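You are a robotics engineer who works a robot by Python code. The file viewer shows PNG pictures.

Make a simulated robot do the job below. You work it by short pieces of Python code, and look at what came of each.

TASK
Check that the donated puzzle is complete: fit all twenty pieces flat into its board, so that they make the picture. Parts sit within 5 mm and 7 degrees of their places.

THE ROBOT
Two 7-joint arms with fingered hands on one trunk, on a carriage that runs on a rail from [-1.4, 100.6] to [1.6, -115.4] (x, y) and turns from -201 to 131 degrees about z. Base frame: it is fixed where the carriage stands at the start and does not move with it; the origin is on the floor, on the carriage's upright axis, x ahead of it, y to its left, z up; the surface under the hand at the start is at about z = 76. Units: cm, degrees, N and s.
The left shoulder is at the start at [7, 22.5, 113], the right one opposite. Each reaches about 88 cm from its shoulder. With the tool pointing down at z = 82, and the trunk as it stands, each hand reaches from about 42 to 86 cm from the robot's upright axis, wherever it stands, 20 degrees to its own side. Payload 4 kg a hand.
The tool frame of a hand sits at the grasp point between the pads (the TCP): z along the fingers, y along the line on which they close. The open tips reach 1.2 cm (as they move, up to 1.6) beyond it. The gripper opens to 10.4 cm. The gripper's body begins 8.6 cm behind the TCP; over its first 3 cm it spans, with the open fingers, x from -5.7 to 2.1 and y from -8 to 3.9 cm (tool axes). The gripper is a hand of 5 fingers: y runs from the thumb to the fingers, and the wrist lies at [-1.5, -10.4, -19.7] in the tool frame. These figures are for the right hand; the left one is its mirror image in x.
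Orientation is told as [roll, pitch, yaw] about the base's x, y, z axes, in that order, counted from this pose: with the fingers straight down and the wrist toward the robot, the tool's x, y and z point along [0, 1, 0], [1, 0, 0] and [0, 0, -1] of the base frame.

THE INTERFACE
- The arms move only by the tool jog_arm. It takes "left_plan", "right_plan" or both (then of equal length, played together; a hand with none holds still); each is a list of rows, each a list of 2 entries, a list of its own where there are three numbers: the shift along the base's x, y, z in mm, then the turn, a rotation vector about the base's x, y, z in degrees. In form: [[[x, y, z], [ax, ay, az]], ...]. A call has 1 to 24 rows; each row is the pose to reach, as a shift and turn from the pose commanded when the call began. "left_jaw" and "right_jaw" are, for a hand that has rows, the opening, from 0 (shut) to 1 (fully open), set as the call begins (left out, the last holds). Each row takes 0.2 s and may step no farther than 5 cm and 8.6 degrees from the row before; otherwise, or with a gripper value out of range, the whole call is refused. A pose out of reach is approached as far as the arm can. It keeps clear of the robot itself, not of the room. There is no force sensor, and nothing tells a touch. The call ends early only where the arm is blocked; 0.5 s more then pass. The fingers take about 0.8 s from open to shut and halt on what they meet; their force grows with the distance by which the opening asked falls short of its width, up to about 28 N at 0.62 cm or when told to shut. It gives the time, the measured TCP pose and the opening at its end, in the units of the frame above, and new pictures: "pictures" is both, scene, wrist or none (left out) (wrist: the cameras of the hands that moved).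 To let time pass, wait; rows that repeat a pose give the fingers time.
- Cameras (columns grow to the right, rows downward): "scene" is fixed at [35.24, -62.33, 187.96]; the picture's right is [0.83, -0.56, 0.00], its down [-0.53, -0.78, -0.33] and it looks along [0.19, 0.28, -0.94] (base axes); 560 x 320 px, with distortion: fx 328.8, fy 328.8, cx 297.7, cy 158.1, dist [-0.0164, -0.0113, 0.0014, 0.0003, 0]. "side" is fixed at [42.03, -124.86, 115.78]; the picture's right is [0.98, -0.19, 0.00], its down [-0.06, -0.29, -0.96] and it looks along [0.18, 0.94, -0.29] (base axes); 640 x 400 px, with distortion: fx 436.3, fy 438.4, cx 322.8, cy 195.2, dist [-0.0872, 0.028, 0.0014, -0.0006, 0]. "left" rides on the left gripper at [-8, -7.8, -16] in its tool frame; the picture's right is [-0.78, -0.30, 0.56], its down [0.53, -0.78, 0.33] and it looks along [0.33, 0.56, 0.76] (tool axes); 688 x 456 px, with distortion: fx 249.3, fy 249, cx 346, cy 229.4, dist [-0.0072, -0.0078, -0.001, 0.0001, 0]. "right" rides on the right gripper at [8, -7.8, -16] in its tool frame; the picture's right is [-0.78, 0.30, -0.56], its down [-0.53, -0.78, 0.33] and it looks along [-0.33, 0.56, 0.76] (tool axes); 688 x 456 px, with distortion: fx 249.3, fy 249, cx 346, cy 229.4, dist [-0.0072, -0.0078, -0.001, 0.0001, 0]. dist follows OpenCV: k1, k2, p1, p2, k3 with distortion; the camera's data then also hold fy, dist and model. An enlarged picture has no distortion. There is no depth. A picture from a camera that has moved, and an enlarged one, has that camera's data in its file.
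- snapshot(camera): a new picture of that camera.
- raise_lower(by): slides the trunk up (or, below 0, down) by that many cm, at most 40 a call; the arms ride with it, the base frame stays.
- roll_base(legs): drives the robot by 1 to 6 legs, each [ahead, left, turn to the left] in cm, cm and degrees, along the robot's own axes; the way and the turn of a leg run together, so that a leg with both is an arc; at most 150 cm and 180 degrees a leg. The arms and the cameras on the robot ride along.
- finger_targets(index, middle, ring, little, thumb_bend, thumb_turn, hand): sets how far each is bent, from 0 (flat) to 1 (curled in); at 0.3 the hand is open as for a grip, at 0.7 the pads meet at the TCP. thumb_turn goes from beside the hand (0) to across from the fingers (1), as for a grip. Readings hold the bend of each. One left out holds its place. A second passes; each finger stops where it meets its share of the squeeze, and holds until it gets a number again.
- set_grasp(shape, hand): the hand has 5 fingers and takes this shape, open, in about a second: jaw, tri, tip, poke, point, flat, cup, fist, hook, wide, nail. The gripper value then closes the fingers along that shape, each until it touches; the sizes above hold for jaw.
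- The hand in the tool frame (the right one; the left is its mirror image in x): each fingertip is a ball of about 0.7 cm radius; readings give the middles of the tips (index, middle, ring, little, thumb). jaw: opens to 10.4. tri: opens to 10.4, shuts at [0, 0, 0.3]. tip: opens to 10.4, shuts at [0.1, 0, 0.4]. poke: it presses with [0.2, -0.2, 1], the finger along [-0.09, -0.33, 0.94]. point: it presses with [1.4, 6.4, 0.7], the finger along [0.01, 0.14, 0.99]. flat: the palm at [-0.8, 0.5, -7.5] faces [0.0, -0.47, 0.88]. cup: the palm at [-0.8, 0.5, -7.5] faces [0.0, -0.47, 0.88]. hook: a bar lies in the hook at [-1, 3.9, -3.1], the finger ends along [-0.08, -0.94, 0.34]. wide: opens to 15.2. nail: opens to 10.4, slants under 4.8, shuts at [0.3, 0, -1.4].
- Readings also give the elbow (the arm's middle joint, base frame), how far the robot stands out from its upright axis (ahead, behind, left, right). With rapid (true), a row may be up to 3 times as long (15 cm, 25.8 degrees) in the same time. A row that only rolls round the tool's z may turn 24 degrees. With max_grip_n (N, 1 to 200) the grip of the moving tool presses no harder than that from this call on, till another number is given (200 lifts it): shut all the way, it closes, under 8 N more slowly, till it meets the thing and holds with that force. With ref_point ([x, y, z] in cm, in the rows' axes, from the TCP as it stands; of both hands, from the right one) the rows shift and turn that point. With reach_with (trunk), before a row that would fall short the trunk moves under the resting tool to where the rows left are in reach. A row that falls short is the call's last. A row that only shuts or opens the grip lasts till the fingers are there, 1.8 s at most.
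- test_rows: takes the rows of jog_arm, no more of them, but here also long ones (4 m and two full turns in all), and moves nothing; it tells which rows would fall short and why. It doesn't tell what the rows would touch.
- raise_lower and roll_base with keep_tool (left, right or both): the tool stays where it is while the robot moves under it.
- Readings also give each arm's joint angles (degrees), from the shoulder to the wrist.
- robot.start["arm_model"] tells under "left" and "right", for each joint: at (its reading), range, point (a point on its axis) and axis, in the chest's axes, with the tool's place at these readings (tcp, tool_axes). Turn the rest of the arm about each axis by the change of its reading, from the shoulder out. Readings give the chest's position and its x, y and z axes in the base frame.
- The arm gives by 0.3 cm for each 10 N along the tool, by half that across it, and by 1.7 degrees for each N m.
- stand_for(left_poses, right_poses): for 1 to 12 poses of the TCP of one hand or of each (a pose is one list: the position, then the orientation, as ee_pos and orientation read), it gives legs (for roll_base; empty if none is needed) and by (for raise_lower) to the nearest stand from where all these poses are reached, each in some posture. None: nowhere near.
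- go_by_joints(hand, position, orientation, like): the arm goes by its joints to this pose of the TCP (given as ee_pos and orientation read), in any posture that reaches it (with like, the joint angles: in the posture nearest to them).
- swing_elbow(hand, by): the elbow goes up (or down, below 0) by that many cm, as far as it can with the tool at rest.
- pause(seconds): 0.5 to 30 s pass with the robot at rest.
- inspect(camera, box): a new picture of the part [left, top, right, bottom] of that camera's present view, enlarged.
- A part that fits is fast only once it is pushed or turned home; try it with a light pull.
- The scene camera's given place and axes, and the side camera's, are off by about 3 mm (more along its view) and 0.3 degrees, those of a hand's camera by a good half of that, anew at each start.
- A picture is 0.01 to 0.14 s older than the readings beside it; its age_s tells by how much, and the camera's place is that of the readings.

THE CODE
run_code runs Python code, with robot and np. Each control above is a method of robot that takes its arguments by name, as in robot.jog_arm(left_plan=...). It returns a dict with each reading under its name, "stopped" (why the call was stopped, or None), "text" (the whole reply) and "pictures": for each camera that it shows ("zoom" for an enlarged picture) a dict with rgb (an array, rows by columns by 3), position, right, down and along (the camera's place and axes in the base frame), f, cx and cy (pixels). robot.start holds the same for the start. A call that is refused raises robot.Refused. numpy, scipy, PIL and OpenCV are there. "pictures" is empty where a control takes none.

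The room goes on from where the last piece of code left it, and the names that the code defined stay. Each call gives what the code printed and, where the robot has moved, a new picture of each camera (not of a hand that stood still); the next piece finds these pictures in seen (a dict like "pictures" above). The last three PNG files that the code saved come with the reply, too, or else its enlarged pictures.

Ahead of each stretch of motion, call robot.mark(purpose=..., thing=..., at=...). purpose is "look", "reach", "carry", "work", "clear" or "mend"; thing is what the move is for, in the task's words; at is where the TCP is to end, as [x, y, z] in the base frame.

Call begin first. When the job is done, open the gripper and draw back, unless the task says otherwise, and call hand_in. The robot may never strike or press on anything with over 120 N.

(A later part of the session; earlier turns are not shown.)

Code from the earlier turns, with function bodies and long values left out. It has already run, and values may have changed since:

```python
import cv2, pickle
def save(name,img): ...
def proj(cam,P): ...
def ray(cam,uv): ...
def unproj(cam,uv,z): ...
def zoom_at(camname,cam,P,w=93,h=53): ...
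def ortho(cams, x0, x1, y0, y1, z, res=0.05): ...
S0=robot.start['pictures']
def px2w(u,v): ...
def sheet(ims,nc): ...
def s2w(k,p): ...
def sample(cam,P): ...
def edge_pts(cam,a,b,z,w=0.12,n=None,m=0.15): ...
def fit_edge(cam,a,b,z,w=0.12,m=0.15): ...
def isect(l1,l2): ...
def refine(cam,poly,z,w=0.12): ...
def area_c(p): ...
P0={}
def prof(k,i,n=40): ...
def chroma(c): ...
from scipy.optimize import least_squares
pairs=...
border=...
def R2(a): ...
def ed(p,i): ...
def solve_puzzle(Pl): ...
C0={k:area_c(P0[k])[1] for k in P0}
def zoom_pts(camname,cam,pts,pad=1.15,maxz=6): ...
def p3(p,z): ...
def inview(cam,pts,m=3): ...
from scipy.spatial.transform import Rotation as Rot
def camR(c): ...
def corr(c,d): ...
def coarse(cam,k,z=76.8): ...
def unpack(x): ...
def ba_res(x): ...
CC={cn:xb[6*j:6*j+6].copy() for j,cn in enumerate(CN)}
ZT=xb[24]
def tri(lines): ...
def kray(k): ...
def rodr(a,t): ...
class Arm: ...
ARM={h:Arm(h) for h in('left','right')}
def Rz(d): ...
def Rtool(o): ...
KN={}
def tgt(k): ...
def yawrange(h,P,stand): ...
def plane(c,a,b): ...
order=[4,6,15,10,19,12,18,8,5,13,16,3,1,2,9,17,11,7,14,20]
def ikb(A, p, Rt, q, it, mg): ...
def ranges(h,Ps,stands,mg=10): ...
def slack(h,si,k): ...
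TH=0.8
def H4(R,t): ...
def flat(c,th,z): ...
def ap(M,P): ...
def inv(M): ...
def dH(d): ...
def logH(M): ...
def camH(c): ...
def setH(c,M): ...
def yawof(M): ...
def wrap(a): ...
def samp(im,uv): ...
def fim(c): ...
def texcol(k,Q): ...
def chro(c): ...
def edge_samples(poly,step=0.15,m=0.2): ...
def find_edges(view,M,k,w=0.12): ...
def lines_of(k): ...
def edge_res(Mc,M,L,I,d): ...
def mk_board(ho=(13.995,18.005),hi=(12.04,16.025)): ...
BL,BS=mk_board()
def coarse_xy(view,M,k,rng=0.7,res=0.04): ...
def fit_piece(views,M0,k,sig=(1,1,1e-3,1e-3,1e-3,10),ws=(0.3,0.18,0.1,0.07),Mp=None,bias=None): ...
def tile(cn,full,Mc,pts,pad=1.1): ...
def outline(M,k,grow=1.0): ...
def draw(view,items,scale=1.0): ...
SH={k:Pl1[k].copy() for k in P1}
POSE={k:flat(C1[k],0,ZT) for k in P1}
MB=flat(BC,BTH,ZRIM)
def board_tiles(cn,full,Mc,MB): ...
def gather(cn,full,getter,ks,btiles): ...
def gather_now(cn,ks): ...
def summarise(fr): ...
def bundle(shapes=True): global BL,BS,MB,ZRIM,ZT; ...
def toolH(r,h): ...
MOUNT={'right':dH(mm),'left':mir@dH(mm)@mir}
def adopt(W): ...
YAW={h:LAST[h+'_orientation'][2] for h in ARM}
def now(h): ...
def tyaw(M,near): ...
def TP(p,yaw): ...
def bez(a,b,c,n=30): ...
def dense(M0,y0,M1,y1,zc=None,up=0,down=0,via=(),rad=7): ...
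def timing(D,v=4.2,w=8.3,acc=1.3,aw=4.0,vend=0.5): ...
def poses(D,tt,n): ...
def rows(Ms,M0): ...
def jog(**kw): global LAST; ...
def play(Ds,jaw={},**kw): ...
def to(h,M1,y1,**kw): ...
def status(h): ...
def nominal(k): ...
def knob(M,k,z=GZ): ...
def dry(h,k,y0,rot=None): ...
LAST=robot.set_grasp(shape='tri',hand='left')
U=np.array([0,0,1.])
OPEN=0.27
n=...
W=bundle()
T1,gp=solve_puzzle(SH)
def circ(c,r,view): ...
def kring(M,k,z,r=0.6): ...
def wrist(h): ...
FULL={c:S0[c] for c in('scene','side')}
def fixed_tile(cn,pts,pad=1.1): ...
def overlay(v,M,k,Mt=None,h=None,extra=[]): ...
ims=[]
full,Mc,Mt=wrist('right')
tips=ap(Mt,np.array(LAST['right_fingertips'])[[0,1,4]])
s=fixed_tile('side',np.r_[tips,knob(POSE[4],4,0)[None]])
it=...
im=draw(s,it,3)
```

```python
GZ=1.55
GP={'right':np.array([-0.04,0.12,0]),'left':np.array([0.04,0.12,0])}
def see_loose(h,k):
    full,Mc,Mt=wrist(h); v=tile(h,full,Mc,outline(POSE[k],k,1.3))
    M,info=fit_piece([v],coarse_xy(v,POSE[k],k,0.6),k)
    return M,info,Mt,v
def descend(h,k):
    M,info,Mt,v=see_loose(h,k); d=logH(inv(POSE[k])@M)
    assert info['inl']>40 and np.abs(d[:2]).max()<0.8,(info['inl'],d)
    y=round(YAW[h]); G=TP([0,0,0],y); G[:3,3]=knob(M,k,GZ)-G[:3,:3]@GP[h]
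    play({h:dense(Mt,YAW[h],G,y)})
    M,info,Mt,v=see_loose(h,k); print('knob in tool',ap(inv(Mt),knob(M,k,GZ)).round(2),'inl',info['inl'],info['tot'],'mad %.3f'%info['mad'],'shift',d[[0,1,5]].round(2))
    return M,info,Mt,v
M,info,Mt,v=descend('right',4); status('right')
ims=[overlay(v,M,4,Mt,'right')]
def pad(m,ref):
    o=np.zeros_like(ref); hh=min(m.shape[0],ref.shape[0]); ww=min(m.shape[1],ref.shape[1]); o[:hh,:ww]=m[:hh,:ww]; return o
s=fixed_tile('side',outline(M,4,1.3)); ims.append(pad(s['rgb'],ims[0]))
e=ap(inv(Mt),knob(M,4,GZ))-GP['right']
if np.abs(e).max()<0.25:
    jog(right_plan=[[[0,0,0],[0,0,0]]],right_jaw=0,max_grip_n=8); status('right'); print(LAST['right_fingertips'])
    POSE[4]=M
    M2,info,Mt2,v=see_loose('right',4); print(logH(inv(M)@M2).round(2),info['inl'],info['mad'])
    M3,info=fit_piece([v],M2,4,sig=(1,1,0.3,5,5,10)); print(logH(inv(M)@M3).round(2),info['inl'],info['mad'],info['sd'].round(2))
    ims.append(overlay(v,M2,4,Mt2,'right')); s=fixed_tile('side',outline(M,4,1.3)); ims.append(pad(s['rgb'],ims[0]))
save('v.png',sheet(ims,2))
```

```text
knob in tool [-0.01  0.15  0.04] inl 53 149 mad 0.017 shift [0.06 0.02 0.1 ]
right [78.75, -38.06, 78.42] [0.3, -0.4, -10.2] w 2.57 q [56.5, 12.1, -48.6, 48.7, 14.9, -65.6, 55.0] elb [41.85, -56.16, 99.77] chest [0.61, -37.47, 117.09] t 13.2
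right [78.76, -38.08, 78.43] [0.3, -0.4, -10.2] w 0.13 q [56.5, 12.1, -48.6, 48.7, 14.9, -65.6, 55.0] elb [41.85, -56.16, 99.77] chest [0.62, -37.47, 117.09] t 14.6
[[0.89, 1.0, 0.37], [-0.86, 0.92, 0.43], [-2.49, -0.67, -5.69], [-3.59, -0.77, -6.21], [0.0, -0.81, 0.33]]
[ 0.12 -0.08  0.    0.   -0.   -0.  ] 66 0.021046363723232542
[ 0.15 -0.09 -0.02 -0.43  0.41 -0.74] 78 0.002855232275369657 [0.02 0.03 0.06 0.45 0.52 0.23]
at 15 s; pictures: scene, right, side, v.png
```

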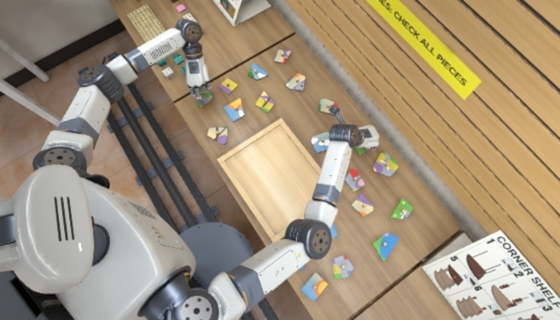

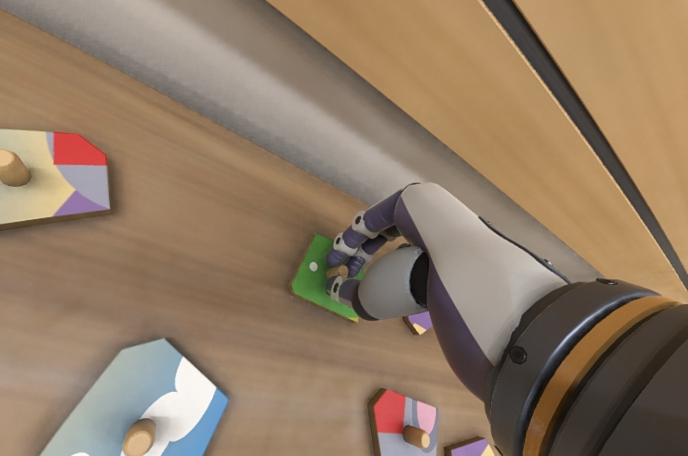

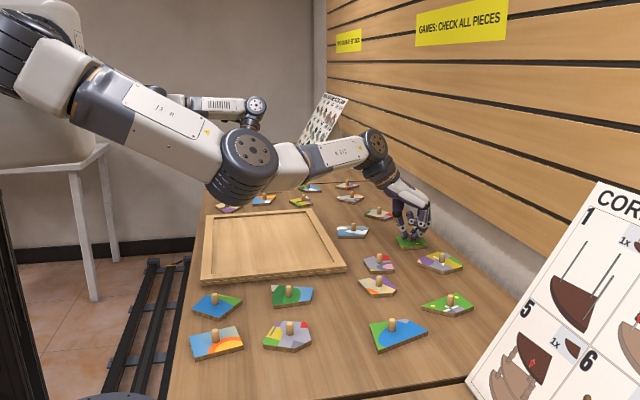

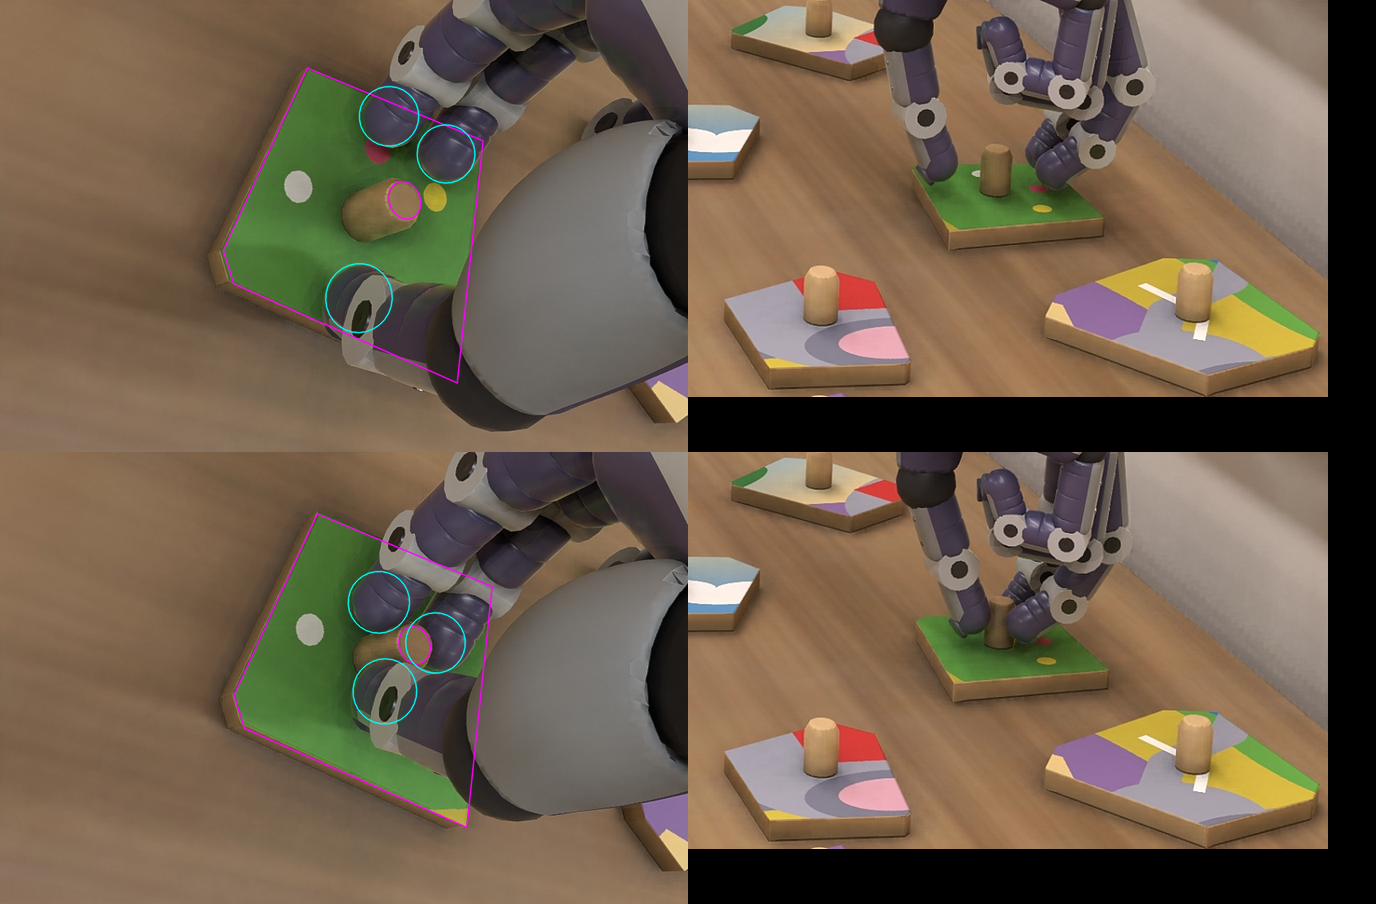

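```python
lib=r'''
def gn(f,x0,prior,sc,sig,it=8):
    """f gives edge residuals (cm); x is in units of its prior"""
    x=np.array(x0,float); n=len(x)
    for _ in range(it):
        r=f(x); J=np.stack([(f(x+1e-4*np.eye(n)[i])-r)/1e-4 for i in range(n)],1) if len(r) else np.zeros((0,n))
        w=1/(1+(r/sc)**2)**1.5/sig**2; pw=prior(x) if prior else np.ones(n)
        A=J.T@(J*w[:,None])+np.diag(pw); dx=-np.linalg.solve(A,J.T@(w*r)+pw*x); x+=dx
        if np.abs(dx).max()<2e-4: break
    return x,np.sqrt(np.diag(np.linalg.inv(A)))
def prism(M,k,g=0.0):
    p=SH[k]*(1+g/3); return np.r_[ap(M,p3(p,0)),ap(M,p3(p,-TH))]
def unocc(view,M,k,ob,occ):
    I,d,J=ob
    if not len(I) or not occ: return ob
    Q=(BS if k=='board' else edge_samples(SH[k]))[1][J]; uv=proj(view,ap(M,p3(Q,0))); keep=np.ones(len(I),bool)
    for P in occ:
        if ((P-view['position'])@view['along']).min()<2: continue
        hull=cv2.convexHull(proj(view,P).astype(np.float32))[:,0]; e=np.roll(hull,-1,0)-hull
        cr=e[None,:,0]*(uv[:,None,1]-hull[None,:,1])-e[None,:,1]*(uv[:,None,0]-hull[None,:,0]); keep&=~((cr>=0).all(1)|(cr<=0).all(1))
    return I[keep],d[keep],J[keep]
def fit_piece(views,M0,k,sig=(1,1,1e-3,1e-3,1e-3,10),ws=(0.3,0.18,0.1,0.07),Mp=None,piv=None,occ=()):
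    M=M0.copy(); L=lines_of(k); sig=np.array(sig,float); Mp=M0 if Mp is None else Mp
    Pv=H4(np.eye(3),piv if piv is not None else [0,0,0]); Pi=inv(Pv); mk=lambda x:Mp@Pv@dH(x*sig)@Pi
    x=logH(Pi@inv(Mp)@M@Pv)/sig
    for w in ws:
        ob=[(camH(v),)+unocc(v,M,k,find_edges(v,M,k,w),occ) for v in views]
        f=lambda x:np.concatenate([edge_res(o[0],mk(x),L,o[1],o[2]) for o in ob])
        x,sd=gn(f,x,None,max(0.025,w/2.5),0.04); M=mk(x)
    r=f(x)
    return M,dict(n=len(r),inl=int((np.abs(r)<0.035).sum()),tot=len(edge_samples(SH[k])[0])*len(views),mad=float(np.median(np.abs(r))) if len(r) else 9,sd=sd*sig,ob=ob,r=r,x=x*sig)
PLACED=[]; DZ=1.09
def nominal(k): return MB@flat(T1[k][:2],T1[k][2],ZT+DZ-MB[2,3])
ROWS=[[4,6,15,10,19],[12,18,8,5,13],[16,3,1,2,9],[17,11,7,14,20]]
def preferred(k,s=0.007):
    c=np.array([-12.05,16.05]); sh=-s*(T1[k][:2]-c)
    if k in ROWS[3]: sh[0]*=0.35
    if k in(19,13,9,20): sh[1]*=0.35
    return MB@flat(T1[k][:2]+sh,T1[k][2],ZT+DZ-MB[2,3])
def sepgap(A,B):
    """signed gap of two convex clockwise polygons"""
    def one(A,B):
        t=np.roll(A,-1,0)-A; t/=np.linalg.norm(t,axis=1)[:,None]; n=np.c_[-t[:,1],t[:,0]]
        return ((B@n.T).min(0)-(n*A).sum(1)).max()
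    return max(one(A,B),one(B,A))
def gaps(M,k,others=None):
    A=outline(M,k)[:,:2]; b=ap(inv(MB),outline(M,k))
    g={'near':12.05+b[:,0].min(),'far':12.05-b[:,0].max(),'left':16.05-b[:,1].max(),'right':16.05+b[:,1].min()}
    for j in (PLACED if others is None else others):
        if j!=k and np.linalg.norm(POSE[j][:2,3]-M[:2,3])<12: g[j]=sepgap(A,outline(POSE[j],j)[:,:2])
    return g
def shiftM(M,d): return H4(Rz(d[2])@M[:3,:3],M[:3,3]+[d[0],d[1],0])
def showg(g): return {a:round(float(b),2) for a,b in g.items() if b<0.6}
from scipy.optimize import minimize
def best_pose(k,M0,want,reg):
    def cost(d):
        g=np.array(list(gaps(shiftM(M0,d*[1,1,15]),k).values())); return 100*((np.clip(want-g,0,None)**2).sum()+reg*(d[0]**2+d[1]**2+3*d[2]**2))
    s=minimize(cost,np.zeros(3),method='Nelder-Mead',options=dict(xatol=1e-3,fatol=1e-5,initial_simplex=np.r_[np.zeros((1,3)),0.05*np.eye(3)]))
    return shiftM(M0,s.x*[1,1,15])
def targets(k):
    F=best_pose(k,preferred(k),0.055,0.05); E=best_pose(k,F,0.22,0.03); return F,E
def raised(M,dz): return H4(M[:3,:3],M[:3,3]+[0,0,dz])
def look_board(h,k=None,G=None,update=True):
    """finds the hand camera's place from the rim and the pieces; gives camera, tool (by readings), and the frame offset"""
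    full,Mc0,Mt=wrist(h); Mc=OFF[h]@Mc0; v0=setH(full,Mc); here=Mc@inv(MOUNT[h])
    ks=[j for j in POSE if j!=k and inview(v0,outline(POSE[j],j)) and np.linalg.norm(POSE[j][:2,3]-here[:2,3])<32]
    ks.sort(key=lambda j:np.linalg.norm(POSE[j][:2,3]-here[:2,3])); ks=ks[:13]
    vs={j:tile(h,full,Mc,outline(POSE[j],j,1.25)) for j in ks}; bt=board_tiles(h,full,Mc,MB)
    held=(lambda Mc:Mc@inv(Mc0)@Mt@G) if k is not None else None
    sc=np.array([0.2,0.2,0.15,0.25,0.25,0.3]); sp=np.array([0.03,0.03,0.4]); x=np.zeros(6+3*len(ks)); A0=H4(np.eye(3),here[:3,3]); A1=inv(A0)@Mc
    cam=lambda x:A0@dH(x[:6]*sc)@A1
    pose=lambda x,i:shiftM(POSE[ks[i]],x[6+3*i:9+3*i]*sp); LL={j:lines_of(j) for j in ks}
    def prior(x):
        p=np.ones(len(x)); q=(x[6:].reshape(-1,3)**2).sum(1); p[6:]=np.repeat(1/(1+q/4),3); return p
    for w in(0.35,0.2,0.1,0.07):
        C=cam(x); oh=[prism(held(C),k,0.15)] if k is not None else []
        ob=[unocc(setH(vs[j],C),pose(x,i),j,find_edges(setH(vs[j],C),pose(x,i),j,w),oh if k is not None and held(C)[2,3]>POSE[j][2,3]+0.1 else []) for i,j in enumerate(ks)]
        bo=[unocc(setH(v,C),MB,'board',find_edges(setH(v,C),MB,'board',w),oh+[prism(POSE[j],j,0.25) for j in PLACED if j!=k]) for v in bt]
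        bI=np.concatenate([b[0] for b in bo]+[np.zeros(0,int)]); bd=np.concatenate([b[1] for b in bo]+[np.zeros((0,3))])
        if w>0.15:
            def f6(y):
                C=cam(y); return np.concatenate([edge_res(C,MB,BL,bI,bd)]+[edge_res(C,POSE[j],LL[j],o[0],o[1]) for j,o in zip(ks,ob)])
            x[:6],_=gn(f6,x[:6],None,w/2.5,0.06)
        else:
            def f(x):
                C=cam(x); return np.concatenate([edge_res(C,MB,BL,bI,bd)]+[edge_res(C,pose(x,i),LL[j],ob[i][0],ob[i][1]) for i,j in enumerate(ks)])
            x,sd=gn(f,x,prior,w/2.5,0.06,it=5)
    C=cam(x); rb=edge_res(C,MB,BL,bI,bd); rep={}
    for i,j in enumerate(ks):
        r=edge_res(C,pose(x,i),LL[j],ob[i][0],ob[i][1]); inl=int((np.abs(r)<0.035).sum()); d=x[6+3*i:9+3*i]*sp; rep[j]=(inl,len(r),d)
    newp={j:pose(x,i) for i,j in enumerate(ks)}
    if update:
        for j in ks:
            if j in PLACED and rep[j][0]>45 and rep[j][0]>0.6*rep[j][1]: POSE[j]=newp[j]
    O=C@inv(Mc0); OFF[h]=H4(np.eye(3),ap(O,Mt[:3,3])-Mt[:3,3])
    msg='cam off %s sd %s rim %d/%d mad %.3f | '%(OFF[h][:3,3].round(2),(sd[:3]*sc[:3]).round(3),(np.abs(rb)<0.05).sum(),len(rb),np.median(np.abs(rb)) if len(rb) else 0)+' '.join('%d:%d/%d%s'%(j,a,b,'' if np.abs(d/[1,1,12]).max()<0.035 else str(d.round(2))) for j,(a,b,d) in rep.items() if b>10)
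    return dict(full=full,C=C,Mt=Mt,Tw=O@Mt,msg=msg,sd=sd[:6]*sc)
OFF={h:np.eye(4) for h in ARM}
def tiltof(M): return np.degrees(np.array([-M[1,2],M[0,2]]))
def in_hand(h,k,L,G,wide=True):
    M0=L['Tw']@G; v=tile(h,L['full'],L['C'],outline(M0,k,1.3))
    M,info=fit_piece([v],M0,k,sig=(0.05,0.05,0.03,2,2,3),piv=[*KN[k],1.2],ws=(0.3,0.18,0.1,0.07) if wide else (0.15,0.1,0.07))
    return M,info,v
def err(M,Tg): return np.r_[M[:3,3]-Tg[:3,3],tiltof(M),wrap(yawof(M)-yawof(Tg))]
'''
open('lib4.py','w').write(lib); exec(lib)
GP={'right':np.array([-0.06,0.27,0]),'left':np.array([0.06,0.27,0])}
M2,info,Mt2,v=see_loose('right',4); print(logH(inv(POSE[4])@M2).round(2),info['inl'],info['n'],info['mad'],ap(inv(Mt2),knob(M2,4,GZ)).round(2))
M,info,Mt,v=see_loose('left',15); print(logH(inv(POSE[15])@M).round(2),info['inl'],info['n'],info['mad'])
GR={4:inv(Mt2)@M2}
F,E=targets(4); print(showg(gaps(F,4)),showg(gaps(E,4)))
for k in order: POSE_=None
sv=dict(POSE)
for k in order:
    F,E=targets(k); print(k,'F',showg(gaps(F,k)),'E',showg(gaps(E,k)),(F[:2,3]-nominal(k)[:2,3]).round(2),(E[:2,3]-F[:2,3]).round(2)); POSE[k]=F; PLACED.append(k)
POSE.update(sv); PLACED.clear()
```

```text
[ 0.15 -0.08 -0.   -0.    0.   -0.51] 76 91 0.008826038140579584 [-0.05  0.29  0.05]
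[-0.07  0.04 -0.    0.    0.    0.67] 76 123 0.02561884813199322
{'near': 0.09, 'left': 0.11} {'near': 0.22, 'left': 0.22}
4 F {'near': 0.09, 'left': 0.11} E {'near': 0.22, 'left': 0.22} [-0.02  0.02] [ 0.13 -0.1 ]
6 F {'near': 0.09, 4: 0.05} E {'near': 0.22, 4: 0.21} [-0.02  0.05] [ 0.13 -0.18]
15 F {'near': 0.07, 6: 0.05} E {'near': 0.22, 6: 0.22} [-0.01  0.08] [ 0.15 -0.08]
10 F {'near': 0.07, 15: 0.05} E {'near': 0.21, 15: 0.21} [-0.04  0.12] [ 0.14 -0.23]
19 F {'near': 0.1, 'right': 0.2, 10: 0.13} E {'near': 0.31, 'right': 0.18, 10: 0.18} [-0.02  0.07] [ 0.22 -0.02]
12 F {'left': 0.09, 4: 0.05} E {'left': 0.22, 4: 0.22} [-0.04  0.02] [ 0.15 -0.12]
18 F {4: 0.2, 6: 0.14, 15: 0.04, 12: 0.05} E {15: 0.19, 12: 0.19} [0.06 0.04] [ 0.47 -0.19]
8 F {15: 0.05, 18: 0.05} E {15: 0.22, 18: 0.22} [-0.01  0.01] [ 0.17 -0.11]
5 F {15: 0.08, 10: 0.08, 19: 0.05, 8: 0.05} E {15: 0.5, 10: 0.59, 19: 0.19, 8: 0.19} [-0.04  0.03] [ 0.5  -0.18]
13 F {'right': 0.11, 19: 0.05, 5: 0.05} E {'right': 0.09, 19: 0.22, 5: 0.09} [-0.03  0.01] [0.19 0.  ]
16 F {'left': 0.05, 12: 0.11, 18: 0.05} E {'left': 0.21, 12: 0.5, 18: 0.21} [0.03 0.05] [ 0.36 -0.14]
3 F {18: 0.05, 8: 0.1, 16: 0.05} E {18: 0.3, 8: 0.21, 16: 0.21} [0.04 0.05] [ 0.26 -0.09]
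1 F {8: 0.05, 5: 0.47, 3: 0.05} E {8: 0.22, 5: 0.58, 3: 0.22} [-0.02  0.06] [ 0.15 -0.15]
2 F {8: 0.04, 5: 0.14, 1: 0.19} E {8: 0.22, 5: 0.22, 1: 0.32} [ 0.06 -0.07] [ 0.11 -0.13]
9 F {'right': 0.09, 5: 0.1, 13: 0.05, 2: 0.05} E {'right': 0.05, 5: 0.21, 13: 0.18, 2: 0.06} [-0.06 -0.03] [ 0.13 -0.03]
17 F {'far': 0.0, 'left': 0.0, 16: 0.16, 3: -0.03} E {'far': -0.01, 'left': 0.03, 16: 0.17, 3: -0.04} [0.1  0.11] [ 0.02 -0.03]
11 F {'far': 0.08, 16: 0.36, 3: 0.05, 17: 0.05} E {'far': 0.05, 16: 0.48, 3: 0.06, 17: 0.18} [0.02 0.06] [ 0.04 -0.12]
7 F {'far': 0.09, 3: 0.05, 1: 0.07, 2: 0.12, 11: 0.08} E {'far': 0.04, 3: 0.16, 1: 0.14, 2: 0.07, 11: 0.14} [0.   0.04] [ 0.06 -0.09]
14 F {'far': 0.04, 2: 0.03, 9: 0.08, 7: 0.07} E {'far': -0.01, 2: 0.1, 9: 0.08, 7: 0.18} [0.04 0.01] [ 0.07 -0.09]
20 F {'far': 0.15, 'right': 0.09, 2: 0.45, 9: 0.07, 14: 0.05} E {'far': 0.12, 'right': 0.07, 2: 0.51, 9: 0.12, 14: 0.07} [-0.05 -0.  ] [ 0.04 -0.04]
at 15 s; pictures: 219_zoom.png, 221_zoom.png
```

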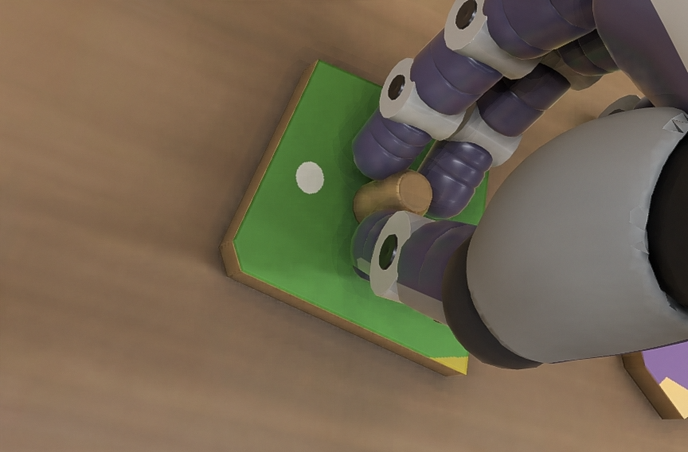

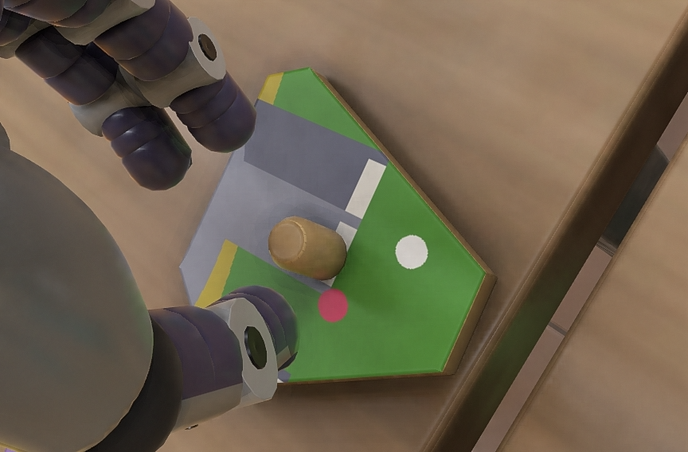

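```python
o=info['ob'][0]
for i in np.unique(o[1]):
    rr=info['r'][o[1]==i]; print(i,len(rr),rr[::3].round(2))
M6,inf6=fit_piece([v],M,15,sig=(1,1,0.3,3,3,10)); print(inf6['x'].round(2),inf6['mad'],inf6['inl'])
print(SH[15].round(2),(P0[15]-C0[15]).round(2))
# Voronoi test
Wp={k:SH[k]@R2(T1[k][2]).T+T1[k][:2] for k in SH}
def vres(x,det=False):
    S=x[:40].reshape(20,2); g=x[40]; Tp=x[41:].reshape(20,3); r=[];nm=[]
    Wq={k:SH[k]@R2(Tp[k-1,2]).T+Tp[k-1,:2] for k in SH}
    for e,f in pairs:
        for u,w in((e,f),(f,e)):
            a,b=ed(Wq[u[0]],u[1]); s0,s1=S[u[0]-1],S[w[0]-1]; n=(s1-s0)/np.linalg.norm(s1-s0); wt=min(1,np.linalg.norm(b-a)/4)
            for p in(a*.85+b*.15,a*.15+b*.85): r.append(wt*((p-(s0+s1)/2)@n+g)); nm.append(u)
    for s,ax,sg,hv in(('top',0,1,12),('bot',0,-1,12),('A',1,-1,16),('B',1,1,16)):
        for k,i in border[s]:
            a,b=ed(Wq[k],i)
            for p in(a*.85+b*.15,a*.15+b*.85): r.append(sg*p[ax]-hv+g); nm.append((k,i))
    return (np.array(r),nm) if det else np.array(r)
x0=np.r_[np.concatenate([T1[k][:2] for k in range(1,21)]),0.05,np.concatenate([T1[k] for k in range(1,21)])]
s=least_squares(vres,x0,loss='soft_l1',f_scale=0.02); r,nm=vres(s.x,True); print('voronoi rms',np.sqrt((r**2).mean()),'g',s.x[40],[(nm[i],round(r[i],3)) for i in np.argsort(-np.abs(r))[:8]])
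xv=s.x; print(xv[:40].reshape(20,2).round(2)[:5])
save('v.png',overlay(v,M,15))
```

```text
0 5 [-0.06 -0.07]
1 26 [ 0.02 -0.02 -0.02 -0.03 -0.04 -0.05 -0.05 -0.05 -0.02]
2 7 [ 0.05 -0.03 -0.03]
3 44 [ 0.02  0.01 -0.   -0.   -0.01 -0.01 -0.07 -0.02 -0.02 -0.03 -0.03  0.01
  0.01  0.   -0.  ]
4 14 [-0.03 -0.03 -0.04 -0.04 -0.05]
5 27 [-0.   -0.05 -0.   -0.   -0.06 -0.06 -0.06 -0.06 -0.06]
[-0.   -0.1  -0.15  0.89 -0.09 -0.  ] 0.013108546577011992 104
[[ 4.05 -0.15]
 [ 2.49 -2.75]
 [-2.85 -3.51]
 [-3.58 -2.57]
 [-1.7   3.91]
 [ 0.48  4.2 ]] [[ 4.04 -0.13]
 [ 2.49 -2.73]
 [-2.84 -3.52]
 [-3.57 -2.57]
 [-1.7   3.9 ]
 [ 0.47  4.2 ]]
voronoi rms 0.007806138767424758 g 0.04206980963533648 [((18, 1), np.float64(-0.026)), ((15, 5), np.float64(-0.025)), ((15, 4), np.float64(0.024)), ((19, 4), np.float64(-0.022)), ((18, 0), np.float64(-0.022)), ((13, 2), np.float64(0.022)), ((19, 0), np.float64(-0.022)), ((15, 4), np.float64(0.021))]
[[ 3.33  0.51]
 [ 4.02 -5.5 ]
 [ 2.94  6.2 ]
 [-9.   14.05]
 [-2.97 -6.99]]
at 15 s; pictures: v.png
```

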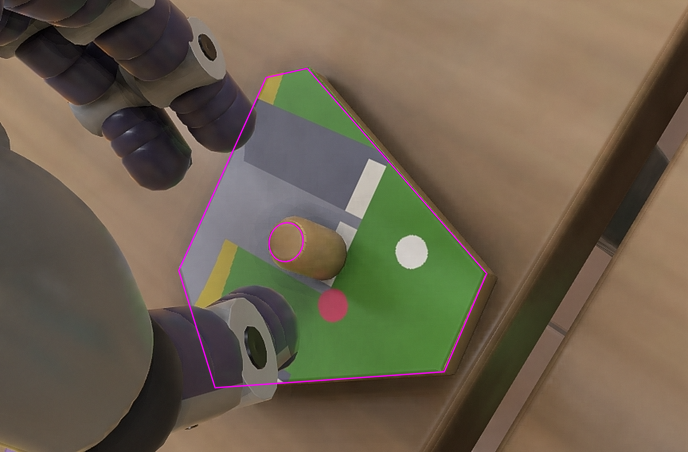

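```python
SEED=xv[:40].reshape(20,2); Tp=xv[41:].reshape(20,3); SH_old=dict(SH); T1_old=dict(T1)
def clip(poly,n,d):
    out=[]
    for i in range(len(poly)):
        a,b=poly[i],poly[(i+1)%len(poly)]; fa,fb=a@n-d,b@n-d
        if fa<=0: out.append(a)
        if fa*fb<0: out.append(a+(b-a)*fa/(fa-fb))
    return np.array(out)
def cell(k,g):
    p=np.array([[12-g,16-g],[12-g,-16+g],[-12+g,-16+g],[-12+g,16-g]])
    for j in range(1,21):
        if j!=k:
            n=SEED[j-1]-SEED[k-1]; n/=np.linalg.norm(n); p=clip(p,n,n@(SEED[j-1]+SEED[k-1])/2-g)
    return p
for k in range(1,21):
    T1[k]=Tp[k-1].copy(); SH[k]=(cell(k,0.047)-T1[k][:2])@R2(T1[k][2])
    print(k,len(SH[k]),len(SH_old[k]),'%.2f %.2f'%(area_c(SH[k])[0],area_c(SH_old[k])[0]),end=' | ')
src=open('lib1.py').read().replace("sig=max(0.016,0.8/pxs)/0.008","sig=max(0.032,0.8/pxs)/0.008").replace("o=np.arange(-w-0.07,w+0.0701,0.008)","o=np.arange(-w-0.1,w+0.1001,0.008)").replace("pk&=(gw>0.6*gm[:,None])","pk&=(gw>0.5*gm[:,None])").replace("g[ar,i]>18","g[ar,i]>14")
a=src.index('def find_edges'); b=src.index('def lines_of'); exec(src[a:b]); open('lib1b.py','w').write(src[a:b])
print()
for h,k in(('right',4),('left',15)):
    M,info,Mt,v=see_loose(h,k); print(logH(inv(POSE[k])@M).round(2),info['inl'],info['n'],info['mad'],ap(inv(Mt),knob(M,k,GZ)).round(2))
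    o=info['ob'][0]
    for i in np.unique(o[1]):
        rr=info['r'][o[1]==i]; print(i,len(rr),rr[::4].round(2))
    M6,inf6=fit_piece([v],M,k,sig=(1,1,0.3,3,3,10)); print('6dof',inf6['x'].round(2),inf6['mad'],inf6['inl'])
    if k==4: GR[4]=inv(Mt)@M
sv=dict(POSE)
for k in order:
    F,E=targets(k); print(k,'F',showg(gaps(F,k)),'E',showg(gaps(E,k)),(F[:2,3]-nominal(k)[:2,3]).round(2),(E[:2,3]-F[:2,3]).round(2)); POSE[k]=F; PLACED.append(k)
POSE.update(sv); PLACED.clear()
save('dummy.png',np.zeros((8,8,3),np.uint8))
```

```text
1 4 4 -28.68 -28.86 | 2 6 5 -37.70 -37.92 | 3 7 6 -36.13 -36.39 | 4 5 5 -34.65 -34.61 | 5 7 7 -52.67 -52.74 | 6 4 4 -31.50 -31.50 | 7 6 6 -44.70 -44.90 | 8 6 6 -34.22 -34.39 | 9 6 6 -32.16 -32.21 | 10 4 4 -41.28 -41.43 | 11 4 4 -33.44 -33.58 | 12 4 4 -36.25 -36.32 | 13 4 4 -28.25 -28.41 | 14 5 5 -44.05 -44.27 | 15 6 6 -38.42 -38.54 | 16 5 5 -38.43 -38.56 | 17 5 5 -40.11 -40.29 | 18 7 7 -37.49 -37.52 | 19 5 5 -37.53 -37.36 | 20 4 4 -37.40 -37.54 | 
[ 0.15 -0.07 -0.   -0.    0.   -0.66] 84 91 0.005048867081905328 [-0.04  0.29  0.05]
0 8 [-0.03 -0.03]
1 10 [0.01 0.01 0.02]
2 40 [-0.    0.    0.    0.   -0.   -0.01 -0.01 -0.01 -0.   -0.  ]
4 33 [ 0.   -0.05 -0.05  0.01  0.    0.01  0.01  0.   -0.05]
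6dof [-0.   -0.01 -0.02 -0.4   0.54 -0.21] 0.002707364857747807 84
[-0.09  0.05 -0.    0.    0.    0.15] 104 125 0.005175469344221195 [-0.33 -0.05  2.71]
0 14 [-0.01  0.    0.   -0.  ]
1 28 [-0.    0.    0.    0.   -0.   -0.01 -0.02]
2 6 [-0.01 -0.01]
3 28 [ 0.02  0.01  0.   -0.   -0.01 -0.02 -0.02]
4 7 [0.03 0.04]
5 42 [-0.04 -0.05 -0.05 -0.05 -0.   -0.   -0.   -0.   -0.   -0.   -0.  ]
6dof [ 0.01 -0.03 -0.07 -0.47  0.38  0.18] 0.008291126650457503 117
4 F {'near': 0.08, 'left': 0.08} E {'near': 0.22, 'left': 0.22} [-0.02  0.02] [ 0.14 -0.14]
6 F {'near': 0.08, 4: 0.05} E {'near': 0.21, 4: 0.21} [-0.02  0.06] [ 0.14 -0.19]
15 F {'near': 0.07, 6: 0.05} E {'near': 0.22, 6: 0.22} [-0.03  0.1 ] [ 0.15 -0.09]
10 F {'near': 0.07, 15: 0.05} E {'near': 0.21, 15: 0.21} [-0.03  0.14] [ 0.14 -0.23]
19 F {'near': 0.07, 'right': 0.17, 10: 0.16} E {'near': 0.28, 'right': 0.18, 10: 0.18} [-0.02  0.07] [0.21 0.02]
12 F {'left': 0.08, 4: 0.06} E {'left': 0.22, 4: 0.22} [-0.06  0.02] [ 0.15 -0.14]
18 F {4: 0.05, 6: 0.07, 15: 0.05, 12: 0.05} E {4: 0.46, 6: 0.53, 15: 0.19, 12: 0.19} [-0.04  0.06] [ 0.46 -0.18]
8 F {15: 0.06, 18: 0.05} E {15: 0.22, 18: 0.22} [-0.07  0.09] [ 0.16 -0.11]
5 F {15: 0.05, 10: 0.06, 19: 0.12, 8: 0.05} E {15: 0.4, 10: 0.47, 19: 0.2, 8: 0.2} [-0.06  0.13] [ 0.38 -0.17]
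13 F {'right': 0.17, 19: 0.05, 5: 0.15} E {'right': 0.16, 19: 0.22, 5: 0.16} [-0.06  0.07] [ 0.16 -0.  ]
16 F {'left': 0.05, 12: 0.07, 18: 0.05} E {'left': 0.21, 12: 0.45, 18: 0.21} [-0.08  0.04] [ 0.35 -0.14]
3 F {18: 0.05, 8: 0.07, 16: 0.07} E {18: 0.34, 8: 0.21, 16: 0.21} [-0.08  0.07] [ 0.29 -0.08]
1 F {8: 0.06, 5: 0.37, 3: 0.05} E {8: 0.22, 5: 0.48, 3: 0.22} [-0.1   0.11] [ 0.15 -0.15]
2 F {8: 0.05, 5: 0.06, 1: 0.08} E {8: 0.26, 5: 0.22, 1: 0.22} [-0.09  0.12] [ 0.18 -0.11]
9 F {'right': 0.17, 5: 0.12, 13: 0.06, 2: 0.15} E {'right': 0.14, 5: 0.22, 13: 0.2, 2: 0.14} [-0.1   0.07] [ 0.14 -0.02]
17 F {'far': 0.15, 'left': 0.08, 16: 0.11, 3: 0.07} E {'far': 0.09, 'left': 0.1, 16: 0.16, 3: 0.09} [-0.05  0.02] [ 0.06 -0.02]
11 F {'far': 0.15, 16: 0.39, 3: 0.12, 17: 0.05} E {'far': 0.11, 16: 0.53, 3: 0.12, 17: 0.19} [-0.05  0.06] [ 0.04 -0.13]
7 F {'far': 0.15, 3: 0.09, 1: 0.14, 2: 0.09, 11: 0.05} E {'far': 0.1, 3: 0.17, 1: 0.19, 2: 0.05, 11: 0.11} [-0.06  0.1 ] [ 0.05 -0.07]
14 F {'far': 0.15, 2: 0.12, 9: 0.18, 7: 0.05} E {'far': 0.12, 2: 0.18, 9: 0.12, 7: 0.16} [-0.05  0.14] [ 0.03 -0.1 ]
20 F {'far': 0.15, 'right': 0.17, 9: 0.14, 14: 0.16} E {'far': 0.15, 'right': 0.17, 9: 0.15, 14: 0.17} [-0.05  0.07] [ 0. -0.]
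at 15 s; pictures: dummy.png
```

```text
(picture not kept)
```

```python
lib=r'''
def jog(**kw):
    global LAST
    r=robot.jog_arm(**kw); LAST=r
    for h in ARM:
        YAW[h]=tyaw(now(h),YAW[h])
        if h+'_plan' in kw:
            t,a=kw[h+'_plan'][-1]; C=H4(Rot.from_rotvec(np.radians(a)).as_matrix()@CMD[h][:3,:3],CMD[h][:3,3]+np.array(t)/10)
            e=np.r_[now(h)[:3,3]-C[:3,3],np.degrees(Rot.from_matrix(now(h)[:3,:3]@C[:3,:3].T).as_rotvec())]; ERR.append((h,e))
            g=1 if r['stopped'] else 0.08
            CMD[h]=H4(Rot.from_rotvec(np.radians(g*e[3:])).as_matrix()@C[:3,:3],C[:3,3]+g*e[:3])
    if r['stopped']: print('STOPPED',r['stopped']); print(r['text']); raise RuntimeError('stopped')
    return r
def to(h,M1,y1,**kw): return dense(CMD[h],tyaw(CMD[h],YAW[h]),M1,y1,**kw)
NAME={1:"top of the elephant's ear and back",2:"elephant's eye",3:"elephant's rump and sky",4:'near left corner, grass',5:"elephant's trunk and tusks",6:"elephant's hind feet",7:'clouds',8:"elephant's body and ear",9:'mountain under the sun',10:'left of the pond',11:'cloud and tree top',12:'foot of the tree',13:'right edge, sand and mountain',14:'left of the sun',15:"elephant's front legs",16:'branches of the tree',17:'far left corner, tree top',18:"elephant's tail",19:'near right corner, pond',20:'far right corner, sun'}
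def mark(p,k,at): robot.mark(purpose=p,thing='puzzle piece (%s)'%NAME[k],at=[round(float(a),1) for a in at])
HOV=1.45
def carry(h,k,rot=None,other=None,jaw={},zc=85.5,via=()):
    F,E=targets(k); Tt=inv(OFF[h])@raised(E,HOV)@inv(GR[k]); r0=wrap(tyaw(Tt,0)-YAW[h])
    y1=YAW[h]+(r0 if rot is None else rot+wrap(r0-rot)); mark('carry',k,(F@inv(GR[k]))[:3,3])
    Ds={h:to(h,Tt,y1,zc=zc,up=1.5,down=2.2,via=via)}
    if other: Ds.update(other)
    n=play(Ds,jaw=jaw); print('carry',k,'rows',n,'err',ERR[-len(Ds)][1].round(2)); status(h)
def measure(h,k,wide=True,show=True):
    L=look_board(h,k,GR[k]); M,info,v=in_hand(h,k,L,GR[k],wide); L.update(M=M,info=info,v=v); F,E=targets(k); L.update(F=F,E=E)
    if show:
        print(L['msg']); print(' in hand',info['x'].round(2),'sd',info['sd'].round(2),info['inl'],info['n'],'mad %.3f'%info['mad'])
        print(' from entry',err(M,E).round(2),'from final',err(M,F).round(2),'gaps',showg(gaps(M,k)))
    return L
def rimline(): return ap(MB,p3(np.array([[12.05,16.05],[12.05,-16.05],[-12.05,-16.05],[-12.05,16.05]]),0))
def views(h,k,L,name='v.png'):
    M=L['M']; v=tile(h,L['full'],L['C'],outline(M,k,1.7)); it=[(outline(M,k),(255,0,255)),(outline(L['F'],k),(0,255,0))]+[(outline(POSE[j],j),(0,255,255)) for j in PLACED if j!=k]
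    a=draw(v,it); s=fixed_tile('side',outline(M,k,1.5)); save(name,np.c_[a.transpose(0,2,1),pad(s['rgb'],a).transpose(0,2,1)].transpose(0,2,1))
'''
open('lib5.py','w').write(lib); exec(lib)
ERR=[]; CMD={h:now(h) for h in ARM}
CMD['right']=H4(Rtool([0.1,-0.3,-9.9]),now('right')[:3,3])
carry('right',4,rot=181)
L=measure('right',4); views('right',4,L)
```

```text
carry 4 rows 27 err [-0.08  0.04 -0.16 -0.15  0.06 -0.3 ]
right [38.05, -19.32, 80.8] [0.4, -0.4, 170.5] w 0.17 q [55.4, 2.0, -69.2, 74.0, 89.0, -97.3, -88.8] elb [40.49, -50.04, 98.32] chest [0.61, -37.46, 117.05] t 20.9
cam off [ 0.   -0.09 -0.06] sd [0.033 0.043 0.055] rim 223/224 mad 0.006 | 16:60/61
 in hand [0.17 0.   0.01 0.63 1.65 2.1 ] sd [0.01 0.01 0.03 0.31 0.37 0.22] 88 93 mad 0.003
 from entry [-0.16 -0.05  1.31 -0.55 -1.83  1.74] from final [-0.02 -0.19  1.31 -0.55 -1.83  1.74] gaps {'near': -0.03, 'left': 0.17}
at 21 s; pictures: scene, right, side, v.png
```

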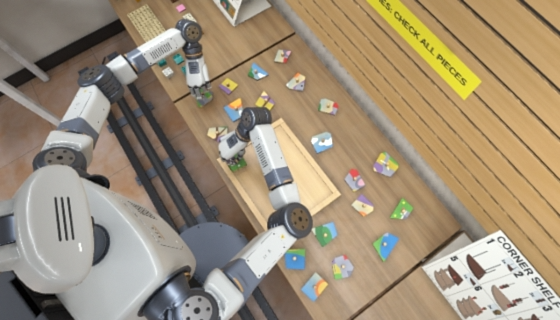

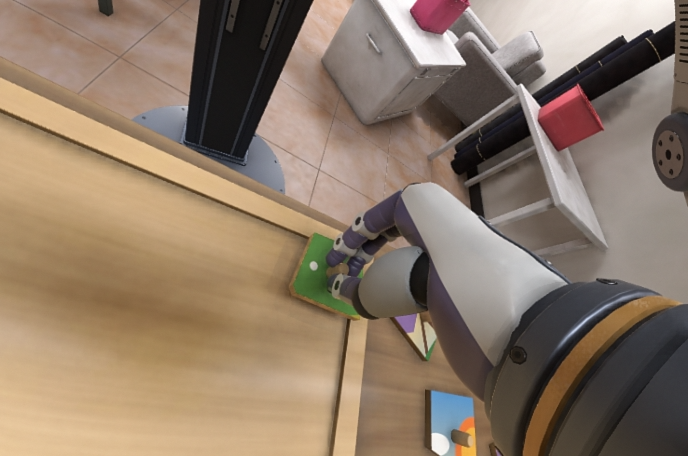

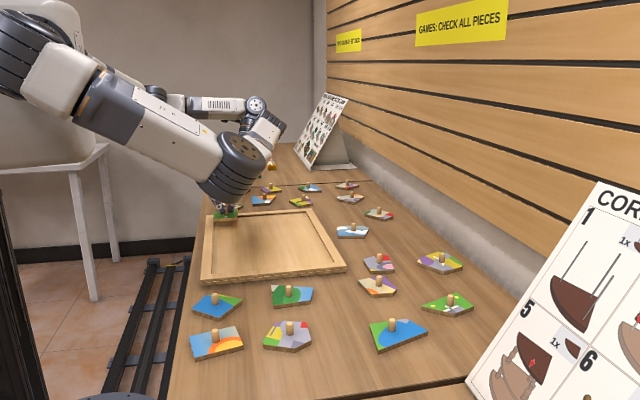

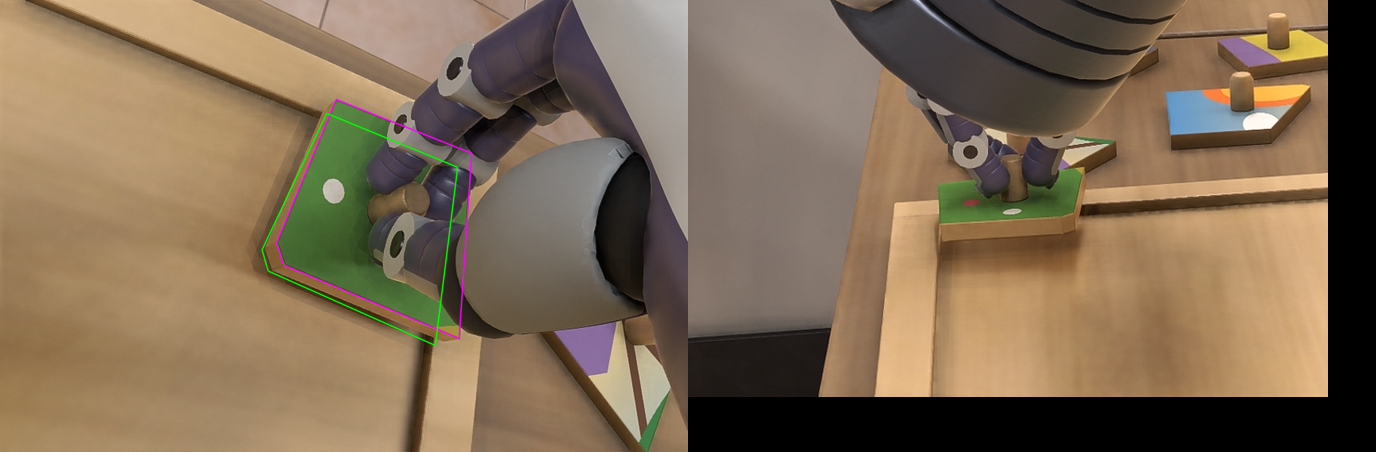

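```python
print(LAST['right_fingertips'])
M=L['M']; s=fixed_tile('side',outline(M,4,1.5)); sc_=fixed_tile('scene',outline(M,4,1.5))
for vs in([s],[sc_],[L['v'],s],[L['v'],s,sc_]):
    M2,i2=fit_piece(vs,M,4,sig=(0.2,0.2,0.2,2,2,3),ws=(0.18,0.1,0.07)); print(err(M2,L['E']).round(2),i2['sd'].round(2),i2['inl'],i2['n'],round(i2['mad'],3))
save('v.png',np.r_[draw(s,[(outline(M,4),(255,0,255))],2),pad(draw(sc_,[(outline(M,4),(255,0,255))],2),np.zeros((636,1280,3),np.uint8))])
```

```text
[[0.89, 0.96, 0.49], [-0.96, 0.88, 0.31], [-2.63, -0.36, -6.54], [-3.69, -0.52, -7.12], [0.02, -0.71, 0.28]]
[-0.09 -0.07  1.33 -0.2  -2.06  1.54] [0.01 0.16 0.09 0.93 0.21 0.3 ] 69 75 0.006
[-0.04 -0.12  1.47 -1.4  -1.66  1.94] [0.01 0.07 0.17 1.9  1.28 0.46] 68 68 0.007
[-0.09 -0.11  1.41 -1.39 -2.32  1.58] [0.01 0.01 0.01 0.08 0.12 0.16] 149 195 0.017
[-0.06 -0.13  1.48 -1.41 -1.81  2.07] [0.01 0.01 0.01 0.26 0.24 0.14] 190 240 0.011
at 21 s; pictures: v.png
```

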